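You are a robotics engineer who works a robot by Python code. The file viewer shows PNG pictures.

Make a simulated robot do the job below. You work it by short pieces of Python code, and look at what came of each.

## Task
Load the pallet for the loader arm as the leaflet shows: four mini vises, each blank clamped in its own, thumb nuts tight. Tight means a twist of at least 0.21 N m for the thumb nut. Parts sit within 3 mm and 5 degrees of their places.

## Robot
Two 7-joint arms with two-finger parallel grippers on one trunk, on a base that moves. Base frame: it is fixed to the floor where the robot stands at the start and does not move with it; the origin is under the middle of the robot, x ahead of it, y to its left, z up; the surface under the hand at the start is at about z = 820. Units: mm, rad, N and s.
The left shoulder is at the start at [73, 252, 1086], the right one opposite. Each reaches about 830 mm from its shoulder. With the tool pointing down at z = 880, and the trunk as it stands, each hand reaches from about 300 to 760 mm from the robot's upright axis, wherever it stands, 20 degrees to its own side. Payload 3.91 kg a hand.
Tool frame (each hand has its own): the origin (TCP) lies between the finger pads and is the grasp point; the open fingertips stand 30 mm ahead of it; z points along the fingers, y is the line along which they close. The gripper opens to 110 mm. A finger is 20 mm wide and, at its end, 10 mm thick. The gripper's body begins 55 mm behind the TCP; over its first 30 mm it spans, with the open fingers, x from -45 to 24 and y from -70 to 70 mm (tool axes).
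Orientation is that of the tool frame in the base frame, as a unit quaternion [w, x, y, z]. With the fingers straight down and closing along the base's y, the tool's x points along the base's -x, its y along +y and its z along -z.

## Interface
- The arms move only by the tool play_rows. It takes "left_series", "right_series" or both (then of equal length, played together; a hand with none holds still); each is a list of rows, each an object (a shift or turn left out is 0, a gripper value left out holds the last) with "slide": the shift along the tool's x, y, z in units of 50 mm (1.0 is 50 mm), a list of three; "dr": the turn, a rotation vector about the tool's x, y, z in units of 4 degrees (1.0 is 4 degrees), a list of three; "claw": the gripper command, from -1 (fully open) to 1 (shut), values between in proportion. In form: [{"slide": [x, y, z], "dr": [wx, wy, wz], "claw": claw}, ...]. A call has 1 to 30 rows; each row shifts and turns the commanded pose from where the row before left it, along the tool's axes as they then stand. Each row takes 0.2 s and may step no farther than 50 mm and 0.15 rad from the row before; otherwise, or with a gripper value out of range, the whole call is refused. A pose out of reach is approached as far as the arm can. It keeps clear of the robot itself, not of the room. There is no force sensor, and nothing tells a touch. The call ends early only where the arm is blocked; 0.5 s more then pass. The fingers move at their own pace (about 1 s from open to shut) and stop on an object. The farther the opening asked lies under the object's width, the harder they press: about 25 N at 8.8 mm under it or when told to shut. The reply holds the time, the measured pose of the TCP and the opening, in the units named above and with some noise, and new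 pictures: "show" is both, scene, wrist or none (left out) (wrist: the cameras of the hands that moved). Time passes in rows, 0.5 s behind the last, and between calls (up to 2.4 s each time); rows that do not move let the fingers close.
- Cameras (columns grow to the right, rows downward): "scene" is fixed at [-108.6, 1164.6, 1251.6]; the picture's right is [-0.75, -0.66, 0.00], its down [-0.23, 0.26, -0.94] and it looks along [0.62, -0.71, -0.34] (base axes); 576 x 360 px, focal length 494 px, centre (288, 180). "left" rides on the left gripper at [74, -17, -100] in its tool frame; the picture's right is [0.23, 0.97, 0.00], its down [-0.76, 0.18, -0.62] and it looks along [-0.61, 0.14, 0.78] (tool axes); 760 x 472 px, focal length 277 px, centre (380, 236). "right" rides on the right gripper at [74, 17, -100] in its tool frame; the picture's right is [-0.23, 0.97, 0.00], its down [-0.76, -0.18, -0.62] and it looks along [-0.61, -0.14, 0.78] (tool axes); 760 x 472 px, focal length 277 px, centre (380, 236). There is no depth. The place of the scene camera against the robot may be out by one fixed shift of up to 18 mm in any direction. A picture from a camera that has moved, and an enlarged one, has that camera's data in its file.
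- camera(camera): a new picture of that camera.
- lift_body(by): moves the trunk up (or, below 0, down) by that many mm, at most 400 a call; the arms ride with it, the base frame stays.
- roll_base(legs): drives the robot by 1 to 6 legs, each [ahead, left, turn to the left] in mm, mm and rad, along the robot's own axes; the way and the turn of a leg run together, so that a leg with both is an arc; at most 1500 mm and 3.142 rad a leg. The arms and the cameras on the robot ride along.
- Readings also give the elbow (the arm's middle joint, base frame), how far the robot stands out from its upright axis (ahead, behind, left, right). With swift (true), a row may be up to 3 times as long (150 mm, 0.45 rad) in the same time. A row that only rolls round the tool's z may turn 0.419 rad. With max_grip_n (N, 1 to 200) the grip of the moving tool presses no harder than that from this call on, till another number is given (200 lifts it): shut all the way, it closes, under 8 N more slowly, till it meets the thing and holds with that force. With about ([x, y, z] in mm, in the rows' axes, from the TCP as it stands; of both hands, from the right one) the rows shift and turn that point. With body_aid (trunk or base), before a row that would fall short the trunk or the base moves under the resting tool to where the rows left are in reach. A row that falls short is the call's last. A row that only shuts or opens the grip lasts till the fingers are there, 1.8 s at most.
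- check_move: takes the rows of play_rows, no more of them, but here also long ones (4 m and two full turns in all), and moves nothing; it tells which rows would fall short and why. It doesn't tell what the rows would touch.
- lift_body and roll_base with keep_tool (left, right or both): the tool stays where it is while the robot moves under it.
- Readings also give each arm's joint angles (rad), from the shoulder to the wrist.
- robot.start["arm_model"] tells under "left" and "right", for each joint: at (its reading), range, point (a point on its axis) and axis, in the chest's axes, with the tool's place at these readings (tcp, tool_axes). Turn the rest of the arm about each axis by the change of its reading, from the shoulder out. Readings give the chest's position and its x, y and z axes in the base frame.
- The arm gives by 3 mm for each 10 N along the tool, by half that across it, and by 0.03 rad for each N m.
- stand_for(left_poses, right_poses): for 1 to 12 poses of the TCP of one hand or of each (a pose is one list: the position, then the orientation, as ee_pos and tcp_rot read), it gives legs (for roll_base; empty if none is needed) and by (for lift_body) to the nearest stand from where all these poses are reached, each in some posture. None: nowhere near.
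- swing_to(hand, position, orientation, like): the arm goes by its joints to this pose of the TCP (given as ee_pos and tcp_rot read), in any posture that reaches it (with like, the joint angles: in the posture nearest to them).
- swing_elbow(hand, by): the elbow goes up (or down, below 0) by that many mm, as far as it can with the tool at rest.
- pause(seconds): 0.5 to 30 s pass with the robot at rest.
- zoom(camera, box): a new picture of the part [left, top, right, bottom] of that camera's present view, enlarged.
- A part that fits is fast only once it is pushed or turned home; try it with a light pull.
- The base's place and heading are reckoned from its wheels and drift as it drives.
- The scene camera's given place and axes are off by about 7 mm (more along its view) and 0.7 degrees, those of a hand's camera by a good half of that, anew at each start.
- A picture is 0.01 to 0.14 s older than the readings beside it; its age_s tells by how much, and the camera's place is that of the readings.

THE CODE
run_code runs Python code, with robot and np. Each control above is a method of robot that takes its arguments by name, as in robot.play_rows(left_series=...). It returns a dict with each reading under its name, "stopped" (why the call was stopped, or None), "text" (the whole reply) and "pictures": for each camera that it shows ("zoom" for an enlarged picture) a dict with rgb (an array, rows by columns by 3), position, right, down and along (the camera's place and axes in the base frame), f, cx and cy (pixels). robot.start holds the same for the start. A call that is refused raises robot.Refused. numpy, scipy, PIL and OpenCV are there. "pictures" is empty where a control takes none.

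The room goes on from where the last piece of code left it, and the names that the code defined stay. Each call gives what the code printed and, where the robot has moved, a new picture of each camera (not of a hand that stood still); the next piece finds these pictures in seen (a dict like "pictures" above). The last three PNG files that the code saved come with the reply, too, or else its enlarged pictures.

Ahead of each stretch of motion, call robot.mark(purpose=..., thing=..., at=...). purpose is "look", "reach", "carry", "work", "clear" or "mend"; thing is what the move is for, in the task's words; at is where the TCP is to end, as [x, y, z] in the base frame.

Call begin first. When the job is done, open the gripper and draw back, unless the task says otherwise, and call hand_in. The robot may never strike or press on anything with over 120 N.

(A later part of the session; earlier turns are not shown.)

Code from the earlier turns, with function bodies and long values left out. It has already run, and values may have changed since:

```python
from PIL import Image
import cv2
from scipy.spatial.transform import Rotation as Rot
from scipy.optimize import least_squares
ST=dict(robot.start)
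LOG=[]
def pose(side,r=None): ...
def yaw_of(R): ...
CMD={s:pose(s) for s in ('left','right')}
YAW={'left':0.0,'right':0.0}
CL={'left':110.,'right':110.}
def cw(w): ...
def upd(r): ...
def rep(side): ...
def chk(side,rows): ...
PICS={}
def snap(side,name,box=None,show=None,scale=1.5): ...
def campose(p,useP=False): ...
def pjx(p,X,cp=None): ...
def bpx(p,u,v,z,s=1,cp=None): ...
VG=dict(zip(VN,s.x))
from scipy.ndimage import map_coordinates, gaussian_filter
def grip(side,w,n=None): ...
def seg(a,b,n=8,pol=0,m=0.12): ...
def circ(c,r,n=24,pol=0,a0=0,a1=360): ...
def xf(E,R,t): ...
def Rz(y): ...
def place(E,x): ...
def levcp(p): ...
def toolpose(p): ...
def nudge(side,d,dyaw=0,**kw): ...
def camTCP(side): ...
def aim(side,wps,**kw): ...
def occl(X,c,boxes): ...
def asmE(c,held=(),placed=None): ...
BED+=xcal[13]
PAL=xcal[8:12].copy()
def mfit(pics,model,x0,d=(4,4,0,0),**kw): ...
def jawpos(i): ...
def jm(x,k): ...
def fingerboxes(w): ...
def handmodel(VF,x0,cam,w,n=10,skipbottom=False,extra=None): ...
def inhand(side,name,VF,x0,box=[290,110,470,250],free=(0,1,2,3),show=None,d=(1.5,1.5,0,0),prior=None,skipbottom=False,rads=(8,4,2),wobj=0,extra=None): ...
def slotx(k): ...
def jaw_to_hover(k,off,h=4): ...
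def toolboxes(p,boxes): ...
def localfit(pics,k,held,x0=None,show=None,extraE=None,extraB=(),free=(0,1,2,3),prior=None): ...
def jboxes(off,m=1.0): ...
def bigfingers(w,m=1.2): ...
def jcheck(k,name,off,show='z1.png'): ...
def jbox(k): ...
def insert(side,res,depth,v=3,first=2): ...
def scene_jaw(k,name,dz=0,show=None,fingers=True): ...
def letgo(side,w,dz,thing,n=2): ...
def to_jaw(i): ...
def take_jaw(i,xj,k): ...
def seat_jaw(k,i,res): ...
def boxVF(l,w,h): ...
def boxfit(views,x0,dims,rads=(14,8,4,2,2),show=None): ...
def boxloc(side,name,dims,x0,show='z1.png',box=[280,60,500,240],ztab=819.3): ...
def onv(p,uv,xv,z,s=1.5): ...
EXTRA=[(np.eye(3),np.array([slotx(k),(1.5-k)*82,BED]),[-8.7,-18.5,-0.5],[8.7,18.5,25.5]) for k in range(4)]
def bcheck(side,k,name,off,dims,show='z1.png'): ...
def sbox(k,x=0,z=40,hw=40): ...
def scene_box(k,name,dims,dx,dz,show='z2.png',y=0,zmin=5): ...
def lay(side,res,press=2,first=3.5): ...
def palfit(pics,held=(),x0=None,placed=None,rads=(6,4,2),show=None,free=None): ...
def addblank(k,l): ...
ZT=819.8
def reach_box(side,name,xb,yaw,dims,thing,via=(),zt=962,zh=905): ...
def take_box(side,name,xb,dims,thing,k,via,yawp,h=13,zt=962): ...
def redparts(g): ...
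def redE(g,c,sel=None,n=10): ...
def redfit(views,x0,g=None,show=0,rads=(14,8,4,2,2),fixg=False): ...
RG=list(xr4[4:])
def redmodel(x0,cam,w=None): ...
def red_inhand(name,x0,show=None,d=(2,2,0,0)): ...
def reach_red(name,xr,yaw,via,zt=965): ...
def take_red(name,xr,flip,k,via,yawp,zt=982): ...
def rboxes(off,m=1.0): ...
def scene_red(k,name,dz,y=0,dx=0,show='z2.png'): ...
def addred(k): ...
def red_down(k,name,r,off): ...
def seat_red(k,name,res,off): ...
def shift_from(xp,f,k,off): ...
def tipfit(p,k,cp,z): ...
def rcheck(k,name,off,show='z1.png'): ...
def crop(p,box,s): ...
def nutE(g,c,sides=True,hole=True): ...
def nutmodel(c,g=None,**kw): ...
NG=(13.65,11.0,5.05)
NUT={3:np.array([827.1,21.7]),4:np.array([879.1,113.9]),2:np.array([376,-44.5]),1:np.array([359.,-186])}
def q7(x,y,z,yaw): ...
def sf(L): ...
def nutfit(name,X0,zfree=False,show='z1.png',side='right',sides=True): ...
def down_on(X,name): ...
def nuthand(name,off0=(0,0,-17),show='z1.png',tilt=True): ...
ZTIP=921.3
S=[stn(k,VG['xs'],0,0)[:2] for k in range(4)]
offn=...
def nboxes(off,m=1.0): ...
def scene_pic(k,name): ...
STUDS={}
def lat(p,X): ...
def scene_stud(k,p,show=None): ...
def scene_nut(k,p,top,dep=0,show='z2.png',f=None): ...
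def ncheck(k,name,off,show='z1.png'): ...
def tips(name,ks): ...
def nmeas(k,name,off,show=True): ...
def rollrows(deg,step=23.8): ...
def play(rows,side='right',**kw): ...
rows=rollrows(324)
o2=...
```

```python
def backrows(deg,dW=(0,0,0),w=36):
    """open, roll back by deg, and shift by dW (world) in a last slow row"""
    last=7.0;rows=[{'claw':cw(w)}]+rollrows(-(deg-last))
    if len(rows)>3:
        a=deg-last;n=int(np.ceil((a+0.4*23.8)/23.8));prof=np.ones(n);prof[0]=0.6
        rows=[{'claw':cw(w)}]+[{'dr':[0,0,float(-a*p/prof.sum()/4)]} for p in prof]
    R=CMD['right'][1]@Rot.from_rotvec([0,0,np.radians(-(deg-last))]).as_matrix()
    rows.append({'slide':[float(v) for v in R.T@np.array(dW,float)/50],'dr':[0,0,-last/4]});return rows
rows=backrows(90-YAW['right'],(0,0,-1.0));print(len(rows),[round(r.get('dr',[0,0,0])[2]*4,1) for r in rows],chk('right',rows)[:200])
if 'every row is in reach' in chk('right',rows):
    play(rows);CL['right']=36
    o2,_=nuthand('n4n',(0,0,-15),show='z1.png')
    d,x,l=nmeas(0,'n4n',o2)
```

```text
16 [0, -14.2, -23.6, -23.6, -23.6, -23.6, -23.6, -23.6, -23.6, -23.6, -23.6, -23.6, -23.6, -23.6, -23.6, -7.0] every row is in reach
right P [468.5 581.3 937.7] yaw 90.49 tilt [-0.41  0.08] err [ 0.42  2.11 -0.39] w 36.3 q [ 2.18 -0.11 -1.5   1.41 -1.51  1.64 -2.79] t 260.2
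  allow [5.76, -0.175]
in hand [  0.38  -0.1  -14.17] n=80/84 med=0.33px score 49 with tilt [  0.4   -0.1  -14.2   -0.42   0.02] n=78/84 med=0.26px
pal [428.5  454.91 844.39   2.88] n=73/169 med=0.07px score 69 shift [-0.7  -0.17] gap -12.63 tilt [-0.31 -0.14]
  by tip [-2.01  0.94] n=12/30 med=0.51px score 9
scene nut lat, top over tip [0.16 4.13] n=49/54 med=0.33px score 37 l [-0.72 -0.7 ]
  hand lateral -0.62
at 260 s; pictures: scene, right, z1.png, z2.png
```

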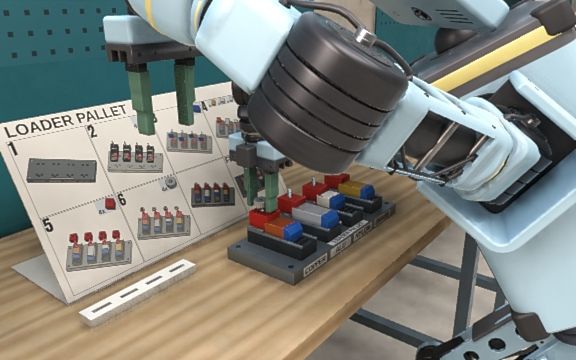

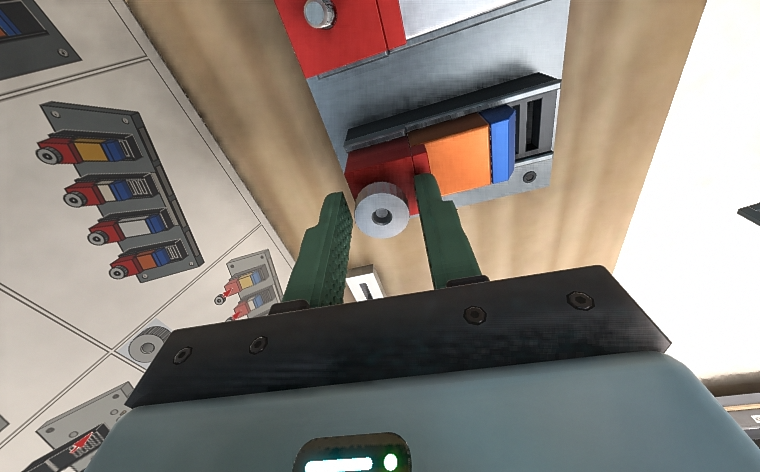

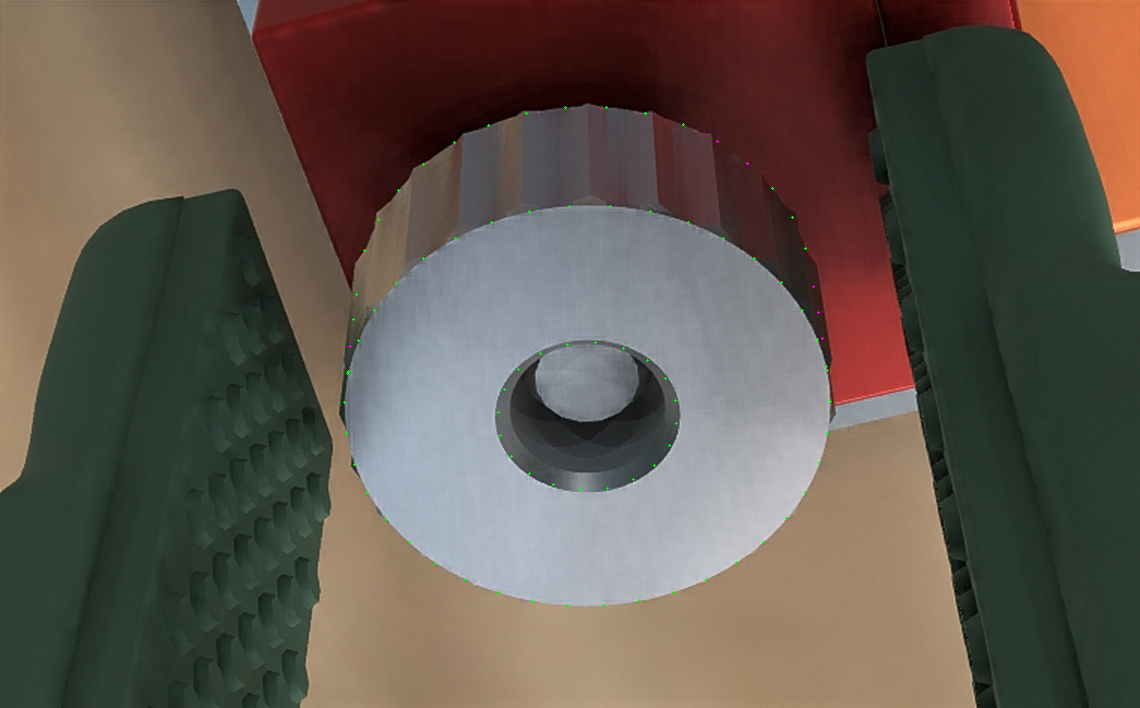

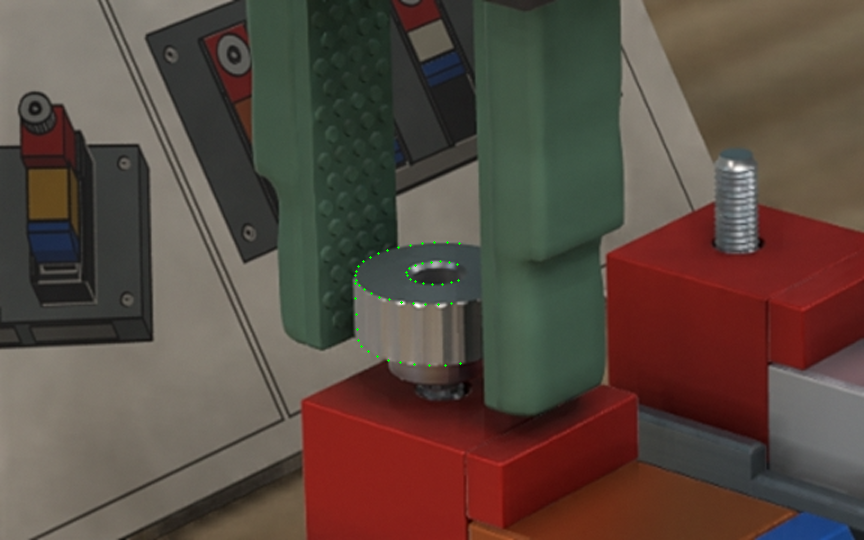

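```python
def nheight(k,name,top,show='z2.png'):
    f=snap('right',name+'f');p=scene_pic(k,name+'s')
    X=np.r_[S[k],ZTIP];l,dd=lat(p,X);c=campose(p)[0];X=X+l*STUDS[k][0]+[0,0,STUDS[k][1]]
    E=nutE(NG,c-X);B=toolboxes(f,bigfingers(f['w']));E=E[~occl(E[:,:3]+X+[0,0,top],c,B)]
    x,info=mfit([p],lambda x:xf(E,np.eye(3),X+l*x[0]+[0,0,x[1]]),[0.2,top],d=(0,0.8),rads=(5,3,2),show=show)
    print('  top over tip %.2f lat %.2f'%(x[1],x[0]),info);return x[1]
def fwd(deg):
    rows=[{'claw':cw(16)}]+rollrows(deg);t=chk('right',rows)
    if 'every row is in reach' not in t: print('NOT MOVED',t);return False
    CL['right']=16;return play(rows)
def back(deg,dW=(0,0,0)):
    rows=backrows(deg,dW);t=chk('right',rows)
    if 'every row is in reach' not in t: print('NOT MOVED',t);return False
    CL['right']=36;return play(rows)
top=4.13
for i in range(3):
    if not fwd(322): break
    t2=nheight(0,'n4p%d'%i,top-1.1);o2,_=nuthand('n4p%d'%i,(0,0,-15-i*0.4),show='z1.png');adv=top-t2;top=t2
    if adv<0.9: print('advance only',adv);break
    if not back(322,(0,0,-0.7)): break
```

```text
right P [467.8 581.9 937.4] yaw 127.54 tilt [0.15 0.05] err [-0.28  2.71 -0.69] w 25.2 q [ 2.4  -0.13 -1.73  1.42 -1.26  1.43  2.81] t 264.1
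  allow [0.175, -5.76]
  top over tip 3.12 lat 0.33 n=60/62 med=0.31px score 43
in hand [ -0.89  -0.07 -14.21] n=62/68 med=0.38px score 36 with tilt [ -1.01  -0.04 -13.99  -0.12   0.34] n=62/68 med=0.41px
right P [466.5 580.5 938.2] yaw 90.16 tilt [-0.24 -0.08] err [-1.58  1.31  0.81] w 36.3 q [ 2.2  -0.12 -1.5   1.41 -1.5   1.64 -2.78] t 267.9
  allow [5.76, -0.175]
right P [467.1 580.6 937.2] yaw 127.90 tilt [ 0. -0.] err [-0.98  1.41 -0.19] w 25.3 q [ 2.38 -0.13 -1.73  1.41 -1.27  1.43  2.81] t 271.8
  allow [0.175, -5.76]
  top over tip 1.98 lat 0.34 n=52/56 med=0.27px score 42
in hand [ -0.53  -0.03 -14.12] n=60/68 med=0.51px score 35 with tilt [ -0.61  -0.01 -13.98  -0.16   0.29] n=61/68 med=0.45px
right P [465.3 580.1 938.2] yaw 90.00 tilt [ 0. -0.] err [-2.78  0.91  1.51] w 36.2 q [ 2.18 -0.12 -1.5   1.42 -1.52  1.64 -2.77] t 275.6
  allow [5.76, -0.175]
right P [468.3 580.5 935.8] yaw 127.54 tilt [0.05 0.1 ] err [ 0.22  1.31 -0.89] w 25.1 q [ 2.38 -0.12 -1.72  1.42 -1.28  1.43  2.82] t 279.5
  allow [0.175, -5.76]
  top over tip 0.88 lat 0.33 n=56/59 med=0.34px score 43
in hand [ -0.44  -0.07 -14.87] n=61/68 med=0.45px score 35 with tilt [ -0.53  -0.05 -14.71   0.02   0.28] n=61/68 med=0.39px
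right P [467.3 581.3 936.2] yaw 90.16 tilt [-0.16 -0.  ] err [-0.78  2.11  0.21] w 36.2 q [ 2.19 -0.12 -1.5   1.41 -1.51  1.65 -2.78] t 283.3
  allow [5.76, -0.175]
at 283 s; pictures: scene, z2.png, z1.png
```

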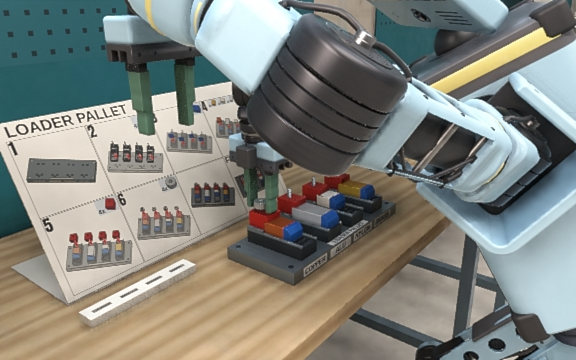

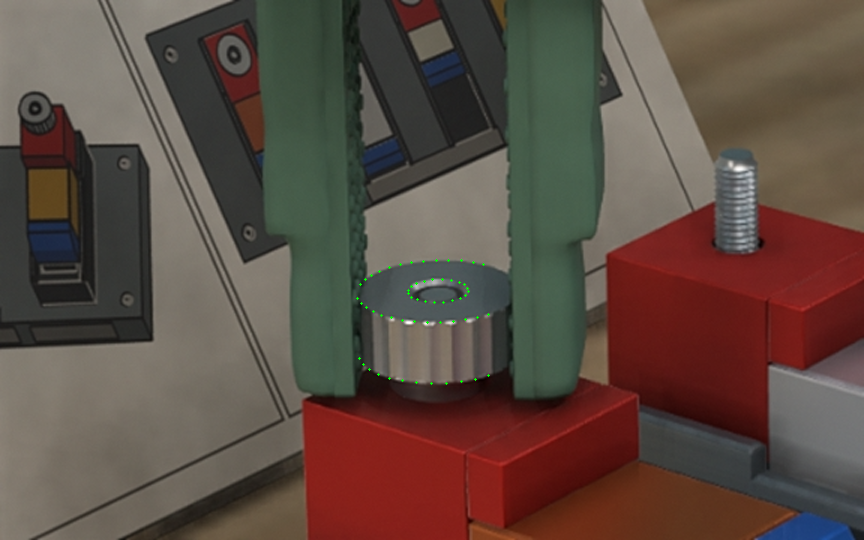

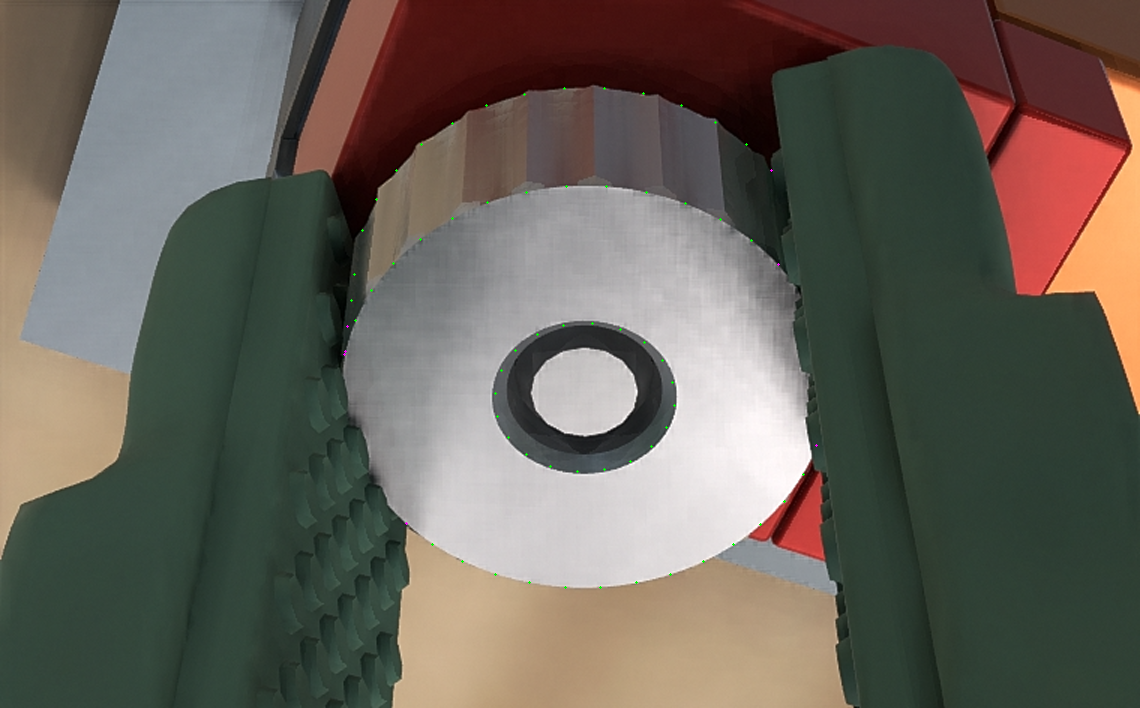

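```python
def redtop_scene(k,p,show=None):
    xf_,xb_,w,h,nl,hn,r=RG;y_=w/2
    E=np.vstack([seg([-xf_-nl,y_,h],[-xf_-nl,-y_,h],12),seg([-xf_-nl,y_,h],[xb_,y_,h],16),seg([xb_,y_,6],[xb_,y_,h],10),seg([-xf_-nl,y_,hn],[-xf_-nl,y_,h],6),seg([-xf_-nl,-y_,hn],[-xf_-nl,-y_,h],6),seg([xb_,y_,h],[xb_,y_-10,h],6),seg([-xf_-nl,y_,hn],[-xf_-nl,-y_,hn],10)])
    x,info=mfit([p],lambda x:place(place(E,[x[0]+VG['xs'],(1.5-k)*82,BED+4.5+x[1],0]),PAL),[0,0.5],d=(0.6,0.6),rads=(5,3,2),show=show)
    z=PAL[2]+BED+4.5+x[1]+h;print('red dx,dz',x,info,'top z %.2f, rel. tip %.2f'%(z,z-ZTIP-STUDS[k][1]));return x
p=scene_pic(0,'n4q');redtop_scene(0,p,'z1.png');redtop_scene(0,PICS['n4es'])
# collar from the picture with the nut high on the stud
p=PICS['n4ms'];X=np.r_[S[0],ZTIP];l,dd=lat(p,X);c=campose(p)[0];X=X+l*(STUDS[0][0]+0.28)+[0,0,STUDS[0][1]+4.11]
a=np.degrees(np.arctan2(*(c-X)[1::-1]))
x,info=mfit([p],lambda x:circ(X-[0,0,x[1]],x[0],20,0,a-80,a+80),[7.5,16],d=(0.6,0.6),rads=(4,2,2),show='z2.png');print('collar r,h',x,info)
im=Image.fromarray(PICS['n4q']['rgb'].astype(np.uint8)).crop((200,150,420,310)).resize((1100,800),Image.LANCZOS).point(lambda v:int(255*(v/255)**0.6));im.save('z3.png')
```

```text
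red dx,dz [-1.42  1.42] n=66/66 med=0.48px score 44 top z 904.80, rel. tip -16.50
red dx,dz [-0.68  0.62] n=65/66 med=0.43px score 50 top z 904.00, rel. tip -17.30
collar r,h [ 8.69 16.5 ] n=17/20 med=0.12px score 15
at 283 s; pictures: z1.png, z2.png, z3.png
```

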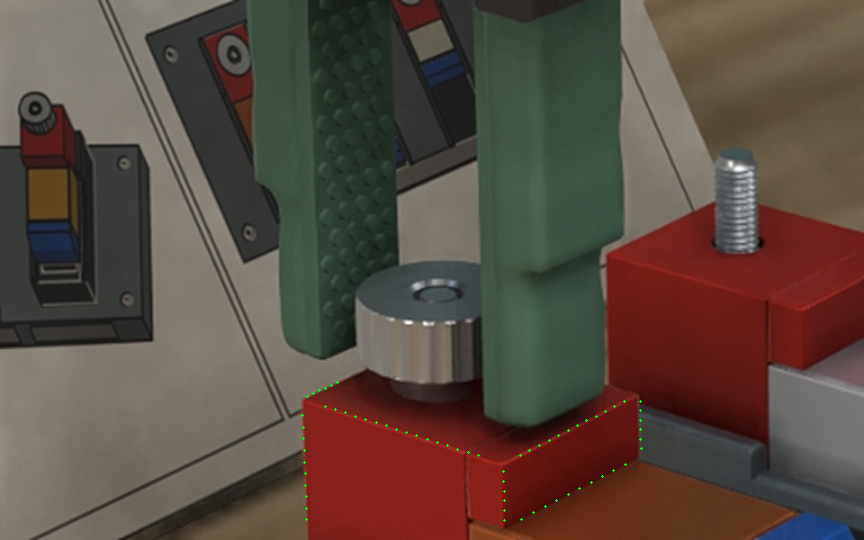

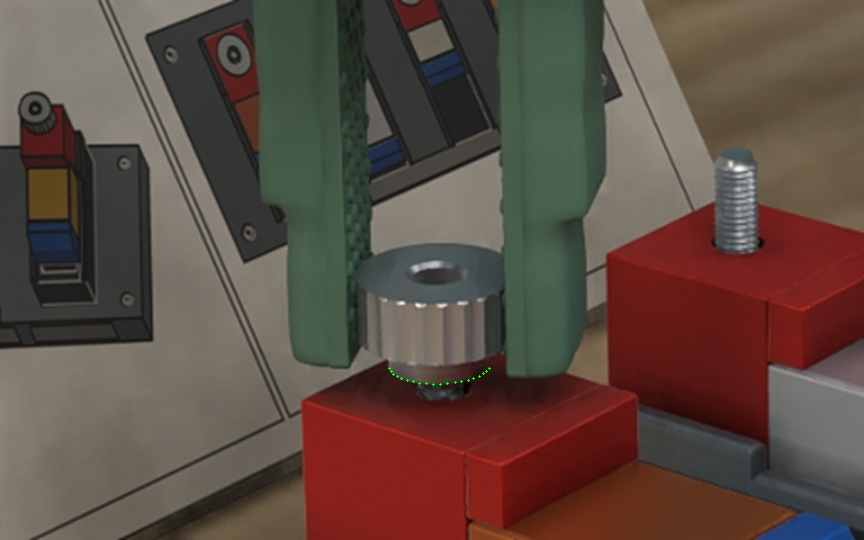

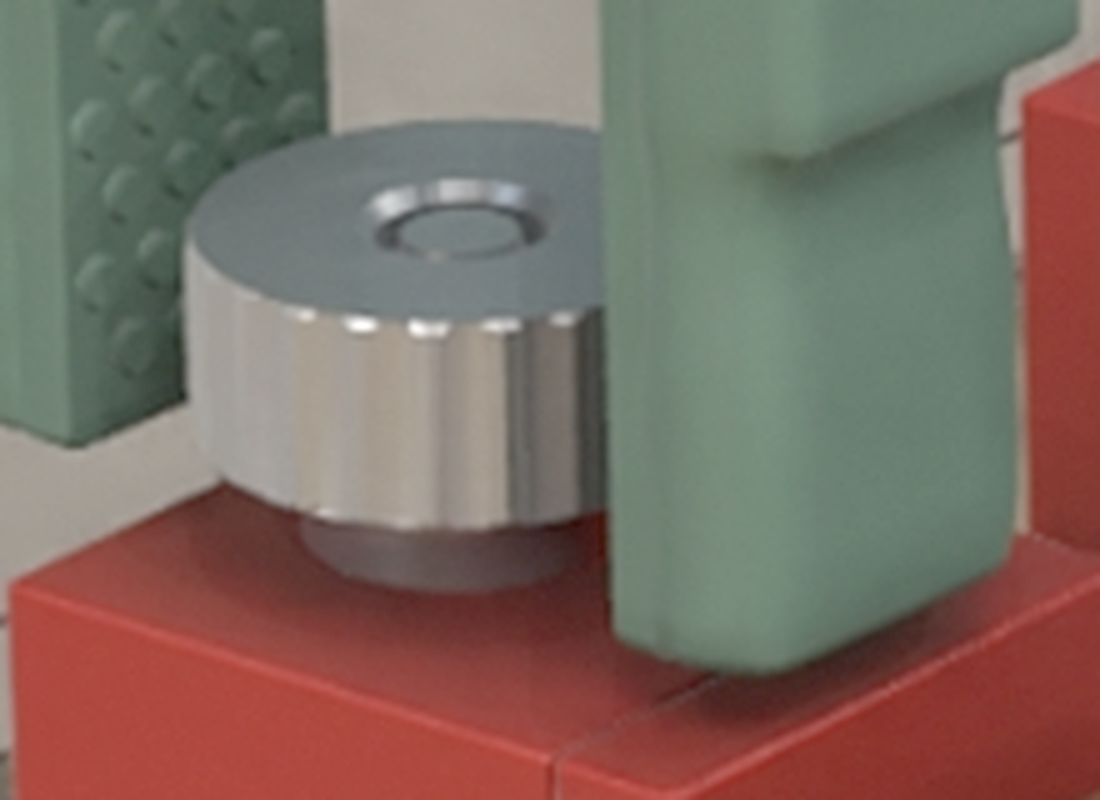

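```python
NH=16.5
o2,_=nuthand('n4r',(0,0,-14),show=None)
def yawcam(name,off=(0,0,-15)):
    """tool yaw against the pallet, from the hand camera"""
    f=snap('right',name+'y');held=toolboxes(f,nboxes(off)+bigfingers(f['w']));Pt,Rt=toolpose(f)
    x0=np.array(PAL,float);Rp=Rz(x0[3]);c=Rp.T@(campose(f)[0]-x0[:3]);hb=[(Rp.T@R,Rp.T@(t-x0[:3]),lo,hi) for R,t,lo,hi in held]
    E=asmE(c,hb,None);x,info=mfit([f],lambda x:place(E,x),x0,d=(1.5,1.5,0,0),rads=(6,4,2),prior=lambda x:np.array([(x[2]-PAL[2])/1.0]))
    y=yaw_of(Rt)-x[3]+PAL[3];print('  yaw by camera %.2f read %.2f cmd %.2f'%(y,yaw_of(pose('right')[1]),(YAW['right']+180)%360-180),x,info);return y
if o2[2]<-13.6:
    if fwd(322):
        t2=nheight(0,'n4s',top-1.1);o2,_=nuthand('n4s',(0,0,-15),show='z1.png');print('advance',top-t2);top=t2;yawcam('n4s')
```

```text
in hand [ -0.39  -0.6  -15.88] n=83/84 med=0.31px score 53 with tilt [ -0.4   -0.6  -15.85  -0.24   0.1 ] n=80/84 med=0.23px
right P [468.2 580.5 937.6] yaw 127.90 tilt [-0.    0.26] err [0.12 1.31 1.61] w 25.4 q [ 2.37 -0.12 -1.71  1.42 -1.29  1.44  2.81] t 287.1
  allow [0.175, -5.76]
  top over tip 0.24 lat 0.26 n=55/58 med=0.31px score 42
in hand [ -0.21  -0.07 -15.56] n=61/68 med=0.63px score 34 with tilt [ -0.33  -0.06 -15.36  -0.06   0.39] n=62/68 med=0.33px
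advance 0.6393437296297559
  yaw by camera 127.43 read 127.90 cmd 128.00 [429.45 457.56 844.37   3.23] n=37/111 med=0.35px score 31
at 287 s; pictures: scene, right, z2.png, z1.png
```

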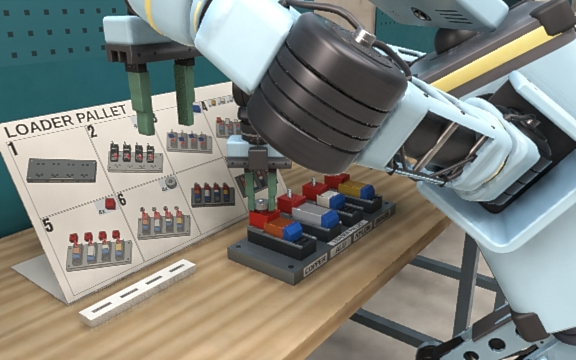

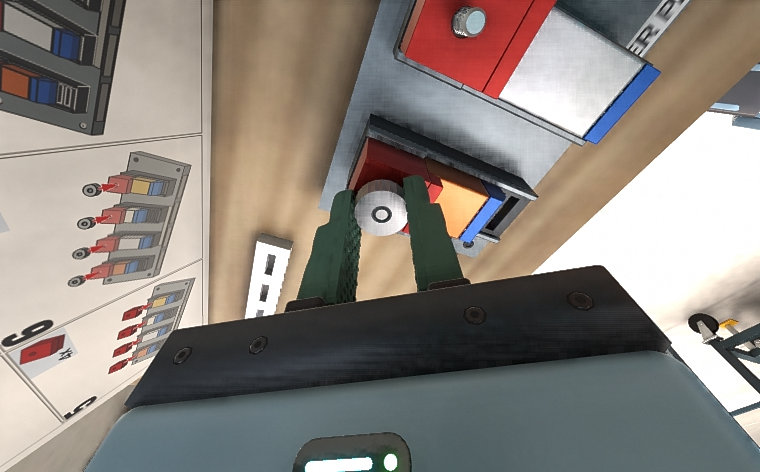

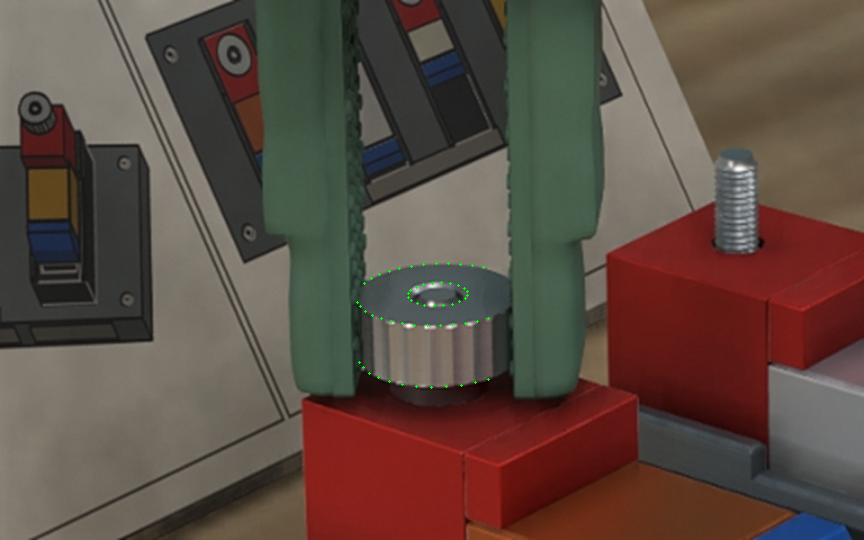

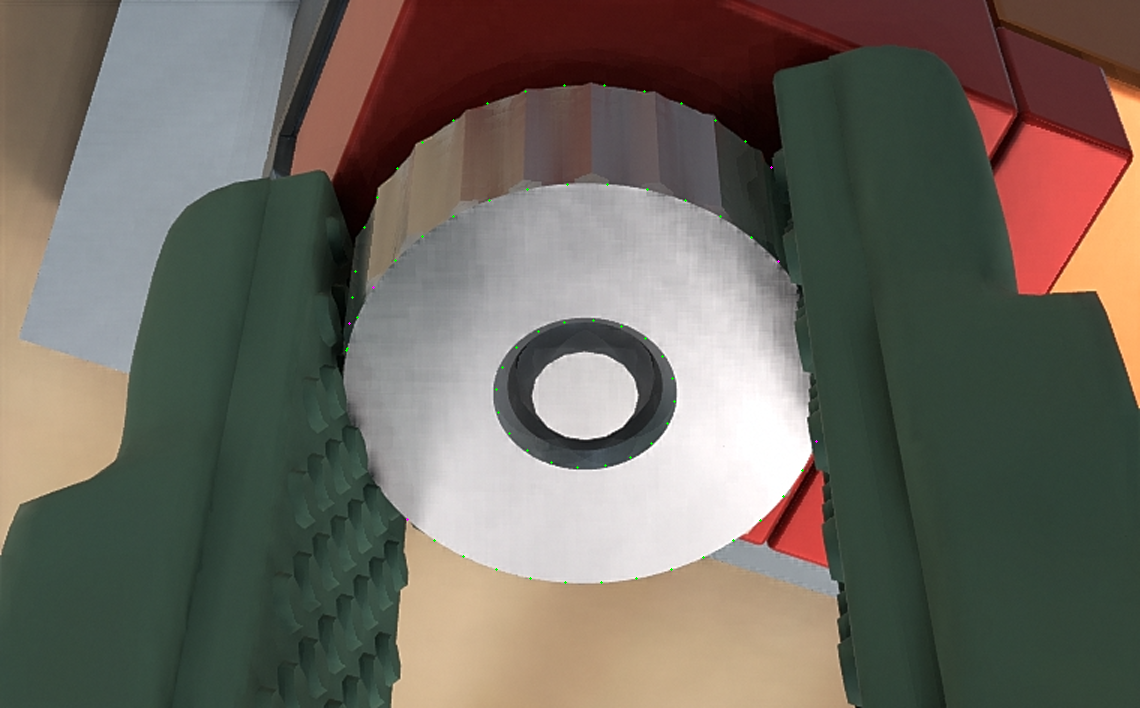

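```python
def nutdepth(p,off0,guess,show=None):
    """depth of the stud tip under the nut top, and knurl phase, from an enlarged hand picture"""
    c,R=levcp(p);w=p['w'];cp=(c,R)
    E=nutE(NG,c-np.array(off0[:3]));E=E[~occl(E[:,:3]+np.array(off0[:3]),c,fingerboxes(max(w,27.6)))]
    if w<30: E=E[np.abs(E[:,1])<NG[0]-0.7]
    x,info=mfit([p],lambda x:xf(E,np.eye(3),np.array(x[:3])),off0[:3],d=(1,1,1),rads=(12,6,3,2),cps=[cp])
    a0,a1=(-80,80) if guess>2.5 else (0,360)
    t,i2=mfit([p],lambda t:circ(x-[0,0,t[0]],2.98,30,0,a0,a1),[guess],d=(0.5,),rads=(6,3,2),cps=[cp],show=show)
    # knurl: silhouette ridges along the disc's lower rim, by the brightness steps round the side
    th=np.radians(np.arange(125,255,0.25));g=p['rgb'].astype(float);I=0
    for z in np.linspace(-9,-2,8):
        u=pjx(p,x+np.c_[13.75*np.cos(th),13.75*np.sin(th),np.full(len(th),z)],cp)-0.5
        I=I+np.stack([map_coordinates(g[...,k],[u[:,1],u[:,0]],order=1) for k in range(3)],1)
    G=np.linalg.norm(np.gradient(I,axis=0),axis=1);G=np.minimum(G,np.percentile(G,93))
    F=(G*np.exp(24j*th)).sum();ph=np.degrees(np.angle(F))/24%15
    return x,t[0],i2,ph,abs(F)/G.sum()
for nm,z,gs in(('n4c',-17,None),('n4l',-17.3,5.2),('n4m',-16,4.1),('n4n',-14.2,4.1),('n4p0',-14.2,3.1),('n4p1',-14.1,2),('n4p2',-14.9,0.9),('n4r',-15.9,0.9),('n4s',-15.6,0.2)):
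    x,t,i2,ph,q=nutdepth(PICS[nm],(0,0,z),gs or 1,show='z1.png' if nm=='n4s' else None)
    print(nm,x,'depth %.2f'%t,i2,'phase %.1f (%.2f)'%(ph,q),'w',PICS[nm]['w'],'yaw %.2f'%yaw_of(PICS[nm]['R']))
for s_,t_ in LOG[-3:]: print(t_[:700])
```

```text
n4c [ -0.24  -0.09 -17.08] depth 0.61 n=5/30 med=0.77px score 3 phase 9.0 (0.06) w 26.6 yaw 3.09
n4l [ -0.13  -0.1  -17.33] depth 4.98 n=30/30 med=0.12px score 29 phase 7.1 (0.09) w 26.5 yaw 85.95
n4m [  0.09  -0.07 -15.98] depth 3.89 n=30/30 med=0.14px score 29 phase 3.1 (0.08) w 24.9 yaw 121.85
n4n [  0.37  -0.1  -14.16] depth 3.89 n=30/30 med=0.11px score 29 phase 5.1 (0.07) w 36.3 yaw 90.49
n4p0 [ -0.88  -0.07 -14.22] depth 2.82 n=30/30 med=0.14px score 29 phase 3.3 (0.11) w 25.2 yaw 127.54
n4p1 [ -0.53  -0.03 -14.12] depth 1.78 n=30/30 med=0.08px score 29 phase 2.7 (0.12) w 25.3 yaw 127.90
n4p2 [ -0.44  -0.07 -14.88] depth 0.64 n=30/30 med=0.15px score 29 phase 1.9 (0.10) w 25.1 yaw 127.54
n4r [ -0.4   -0.6  -15.86] depth 0.66 n=30/30 med=0.18px score 28 phase 9.4 (0.14) w 36.2 yaw 90.16
n4s [ -0.23  -0.08 -15.55] depth -0.11 n=30/30 med=0.14px score 29 phase 3.0 (0.09) w 25.4 yaw 127.90
clock: 279.5
left_ee_pos: [387.2, 826.5, 1145.3]
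left_tcp_rot: [0.0, -0.025, 1.0, -0.001]
left_grip_width: 49.5
left_joint angles: [2.775, 1.042, -1.669, 1.634, 1.951, -2.014, 0.309]
left_elbow: [115.4, 870.8, 1194.7]
right_ee_pos: [468.3, 580.5, 935.8]
right_tcp_rot: [-0.001, 0.897, -0.442, 0.0]
right_grip_width: 25.1
right_joint angles: [2.382, -0.124, -1.723, 1.419, -1.283, 1.433, 2.817]
right_elbow: [535.9, 281.9, 1157.7]
right joints allow a turn about the tool's z of: [0.175, -5.76]
trunk travel left (down, up): [-342.0, 172.0]
robot x, y, heading: [107.9, 301.4, 0.399]
stands out: [515.0, 308.0, 593.0, 313.0]
chest position: [162.5, 319.2, 1089.2]
chest axes: [[0.7874, 0.3323, -0.5192
clock: 283.3
left_ee_pos: [386.8, 826.4, 1145.6]
left_tcp_rot: [0.0, -0.025, 1.0, -0.001]
left_grip_width: 49.5
left_joint angles: [2.777, 1.042, -1.667, 1.632, 1.951, -2.016, 0.309]
left_elbow: [115.4, 870.8, 1194.7]
right_ee_pos: [467.3, 581.3, 936.2]
right_tcp_rot: [0.001, 0.708, -0.706, -0.001]
right_grip_width: 36.2
right_joint angles: [2.185, -0.117, -1.496, 1.414, -1.513, 1.648, -2.779]
right_elbow: [548.3, 283.1, 1100.6]
right joints allow a turn about the tool's z of: [5.76, -0.175]
trunk travel left (down, up): [-342.0, 172.0]
robot x, y, heading: [107.8, 301.4, 0.399]
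stands out: [515.0, 308.0, 593.0, 313.0]
chest position: [161.3, 320.4, 1086.1]
chest axes: [[0.7871, 0.3323, -0.5
clock: 287.1
left_ee_pos: [387.2, 826.5, 1145.2]
left_tcp_rot: [0.0, -0.025, 1.0, -0.001]
left_grip_width: 49.5
left_joint angles: [2.772, 1.044, -1.67, 1.635, 1.951, -2.011, 0.309]
left_elbow: [117.4, 868.2, 1195.1]
right_ee_pos: [468.2, 580.5, 937.6]
right_tcp_rot: [-0.002, 0.898, -0.439, -0.001]
right_grip_width: 25.4
right_joint angles: [2.368, -0.12, -1.712, 1.421, -1.295, 1.44, 2.813]
right_elbow: [540.6, 279.8, 1154.8]
right joints allow a turn about the tool's z of: [0.175, -5.76]
trunk travel left (down, up): [-342.0, 172.0]
robot x, y, heading: [107.9, 301.4, 0.399]
stands out: [515.0, 308.0, 593.0, 313.0]
chest position: [160.3, 319.6, 1089.1]
chest axes: [[0.7881, 0.3325, -0.518]
at 287 s; pictures: z1.png
```

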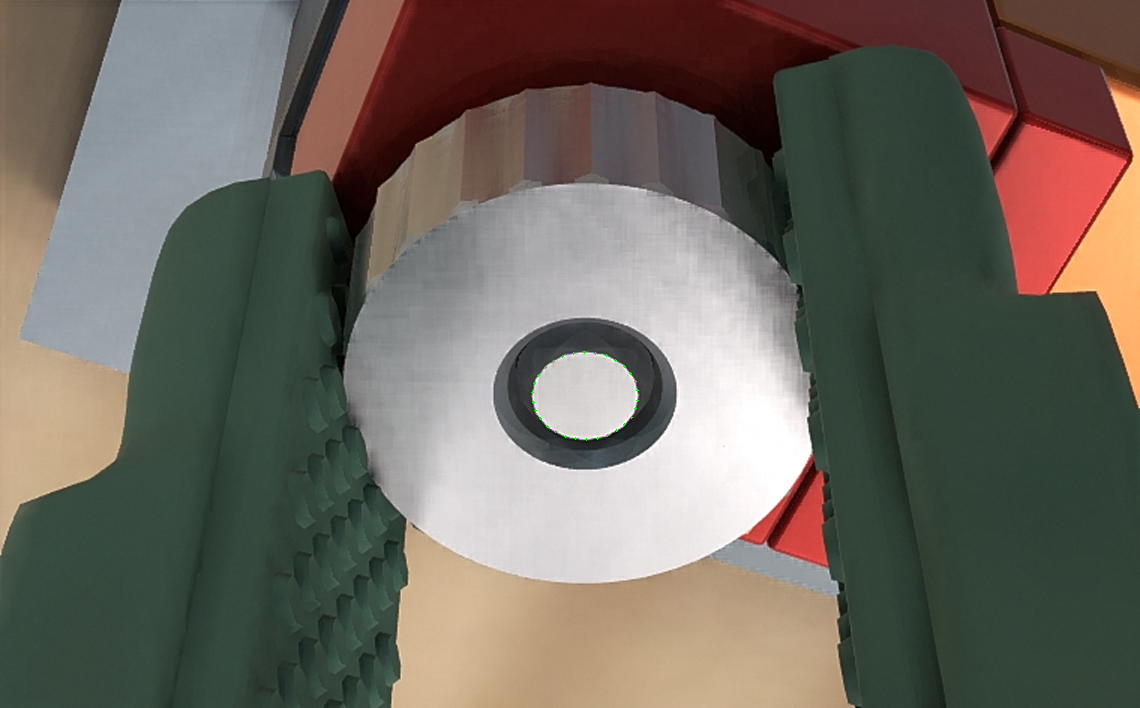

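```python
def nstate(name,z=-15.5,guess=0,show='z1.png'):
    p=snap('right',name,[316,170,444,250]);x,t,i2,ph,q=nutdepth(p,(0,0,z),guess,show=show)
    ys=[yaw_of(camTCP('right')[1]) for _ in range(1)]
    print('  ',name,x,'depth %.2f'%t,i2,'phase %.1f (%.2f)'%(ph,q),'w',p['w'],'yaw read %.2f cam %.2f cmd %.2f'%(yaw_of(p['R']),ys[0],(YAW['right']+180)%360-180));return x,t,ph
play([{'dr':[0,0,1.0]},{'dr':[0,0,1.0]}])
nstate('n4t');yawcam('n4t');t2=nheight(0,'n4t',top)
```

```text
right P [468.  580.8 937.5] yaw 120.25 tilt [0.11 0.2 ] err [-0.08  1.61  1.51] w 26.2 q [ 2.38 -0.12 -1.72  1.42 -1.29  1.43  2.95] t 287.9
  allow [0.0, -5.934]
   n4t [ -0.54  -0.09 -15.51] depth -0.12 n=30/30 med=0.14px score 29 phase 11.8 (0.13) w 26.2 yaw read 120.25 cam 120.12 cmd 120.00
  yaw by camera 120.15 read 120.25 cmd 120.00 [428.9  456.35 843.19   2.85] n=46/133 med=0.14px score 41
  top over tip 0.24 lat 0.28 n=59/61 med=0.33px score 42
at 288 s; pictures: scene, right, z1.png, z2.png
```

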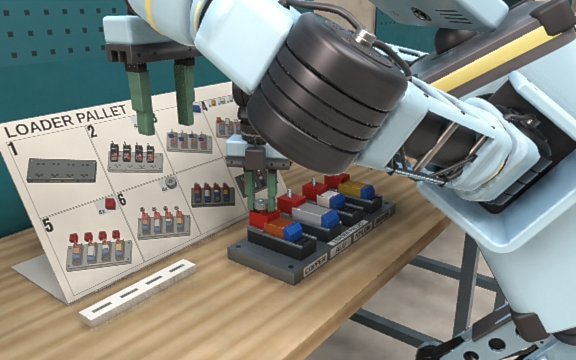

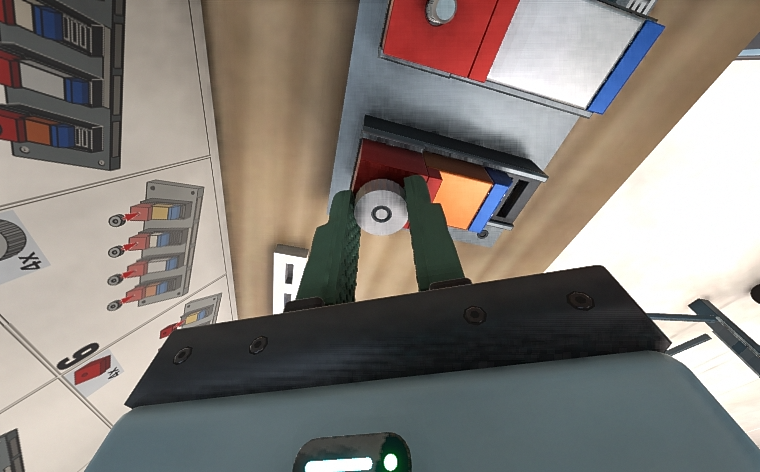

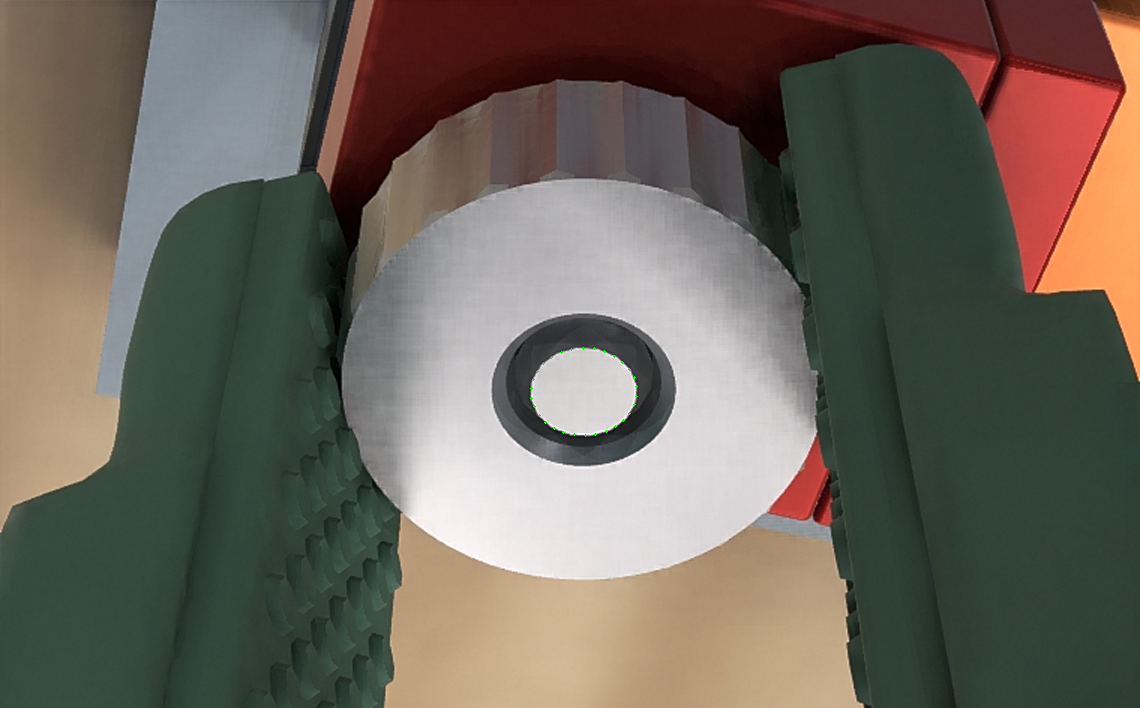

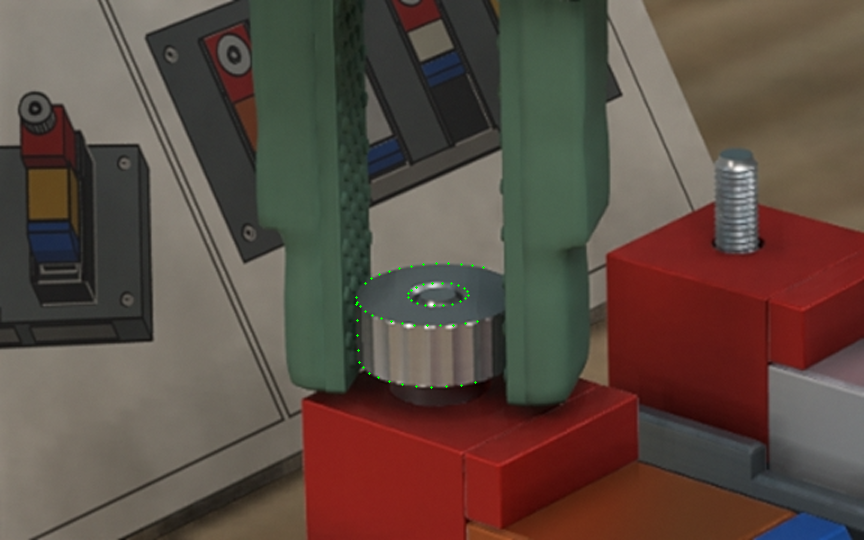

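```python
def relyaw(a,b,k):
    """rotation of the tool between two hand pictures at nearly the same pose, by tracked points on the pallet"""
    ga,gb=[cv2.cvtColor(p['rgb'].astype(np.uint8),cv2.COLOR_RGB2GRAY) for p in(a,b)]
    m=np.zeros_like(ga);m[:255]=255;m[160:,270:490]=0
    pa=cv2.goodFeaturesToTrack(ga,300,0.02,6,mask=m);pb,st,er=cv2.calcOpticalFlowPyrLK(ga,gb,pa,None,winSize=(15,15),maxLevel=2)
    pa=pa[st[:,0]==1,0]+0.5;pb=pb[st[:,0]==1,0]+0.5;cp=campose(a)
    X=[]
    for u,v in pa:
        x=bpx(a,u,v,ZT);y=bpx(a,u,v,880)
        q=Rz(PAL[3]).T@(y-np.array(PAL[:3]))
        if abs(q[0])<76 and abs(q[1])<185: x=y
        elif x[0]>590 and x[1]>350:
            dv=x-cp[0];n=Rz(PAL[3])@np.array([1,0,-0.61]);x=cp[0]+dv*((np.array([600,348,ZT])-cp[0])@n)/(dv@n)
        X.append(x)
    X=np.array(X)
    s=least_squares(lambda x:(pjx(a,X,(cp[0]+x[:3],Rot.from_rotvec(np.radians(x[3:])).as_matrix()@cp[1]))-pb).ravel(),np.zeros(6),loss='cauchy',f_scale=0.3)
    print('  camera moved',s.x[:3],'turned',s.x[3:],'n',len(X),'med %.2f'%np.median(np.abs(s.fun)));return s.x[5]
a=snap('right','n4u0');q0=ST['right_joint angles']
robot.mark(purpose='clear',thing='thumb nut',at=[float(S[0][0]),float(S[0][1]),975.])
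grip('right',44)
b=snap('right','n4u1');sb=relyaw(a,b,0);print('spring-back %.2f deg = %.2f Nm'%(sb,-np.radians(sb)/0.03),q0,ST['right_joint angles'])
nstate('n4u')
```

```text
right P [466.3 578.6 934.5] yaw 119.59 tilt [0.02 0.26] err [-1.78 -0.59 -1.49] w 44.0 q [ 2.38 -0.12 -1.72  1.43 -1.29  1.43  2.96] t 288.4
  camera moved [-2.05 -1.28 -0.23] turned [ 0.01 -0.06 -0.62] n 222 med 0.15
spring-back -0.62 deg = 0.36 Nm [2.375, -0.12, -1.721, 1.421, -1.286, 1.431, 2.946] [2.375, -0.12, -1.723, 1.426, -1.286, 1.429, 2.957]
   n4u [ -0.17  -1.51 -15.37] depth -0.11 n=30/30 med=0.10px score 29 phase 11.0 (0.16) w 44.0 yaw read 119.59 cam 119.56 cmd 120.00
at 288 s; pictures: scene, right, z1.png
```

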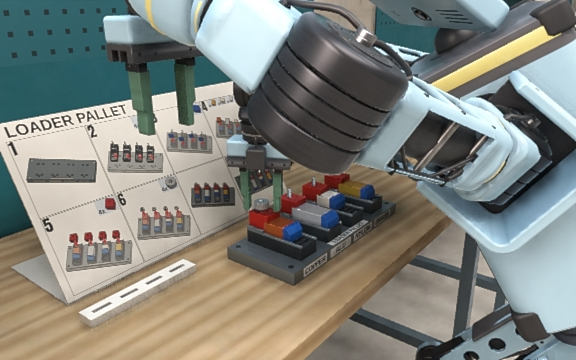

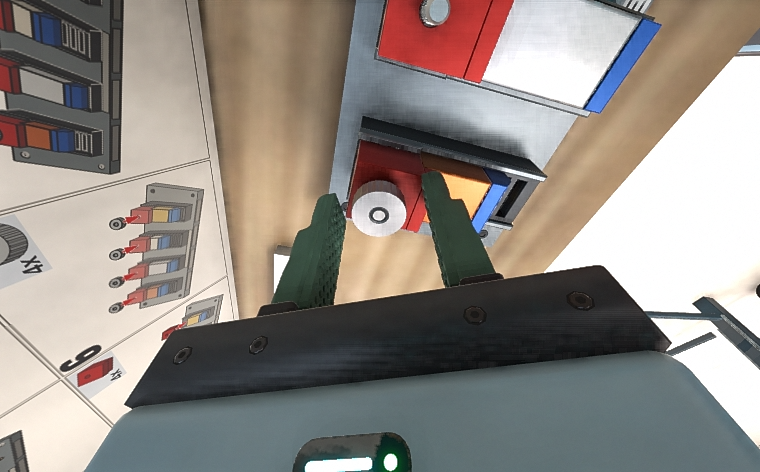

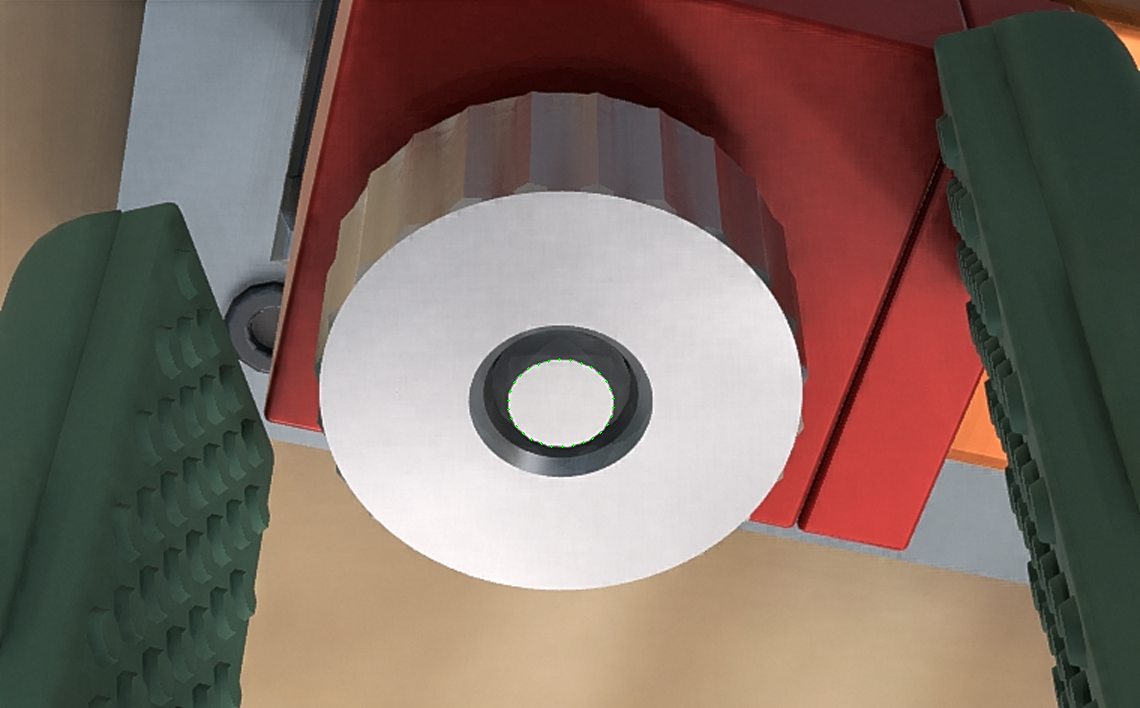

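```python
EXTRA.append((np.eye(3),np.array([VG['xs'],(1.5-0)*82,ZTIP-PAL[2]]),[-14.5,-14.5,-17],[14.5,14.5,1]))
ZTOP=ZT+NH   # nut top on the bench
robot.mark(purpose='reach',thing='thumb nut',at=[float(NUT[3][0]),float(NUT[3][1]),854.])
P=camTCP('right')[0]
ok=aim('right',[(P[0],P[1],975,-232),(510,430,985,-190),(600,215,965,-140),(NUT[3][0]-15,NUT[3][1]+12,905,-74),(*NUT[3],888,-70)],v=45,rad=[14,60,70,20])
if ok: X,off=nutfit('n3a',np.r_[NUT[3],ZT+16.3])
```

```text
right P [823.4  21.3 886.6] yaw -69.89 tilt [-0.35  0.1 ] err [-4.42 -1.24 -1.83] w 44.0 q [ 2.15  1.12 -1.66  1.25 -1.53  1.53 -1.41] t 293.5
nut [827.17  23.26 836.1 ] n=78/84 med=0.52px in tool [  1.05   4.29 -51.07]
at 293 s; pictures: scene, right, z1.png
```

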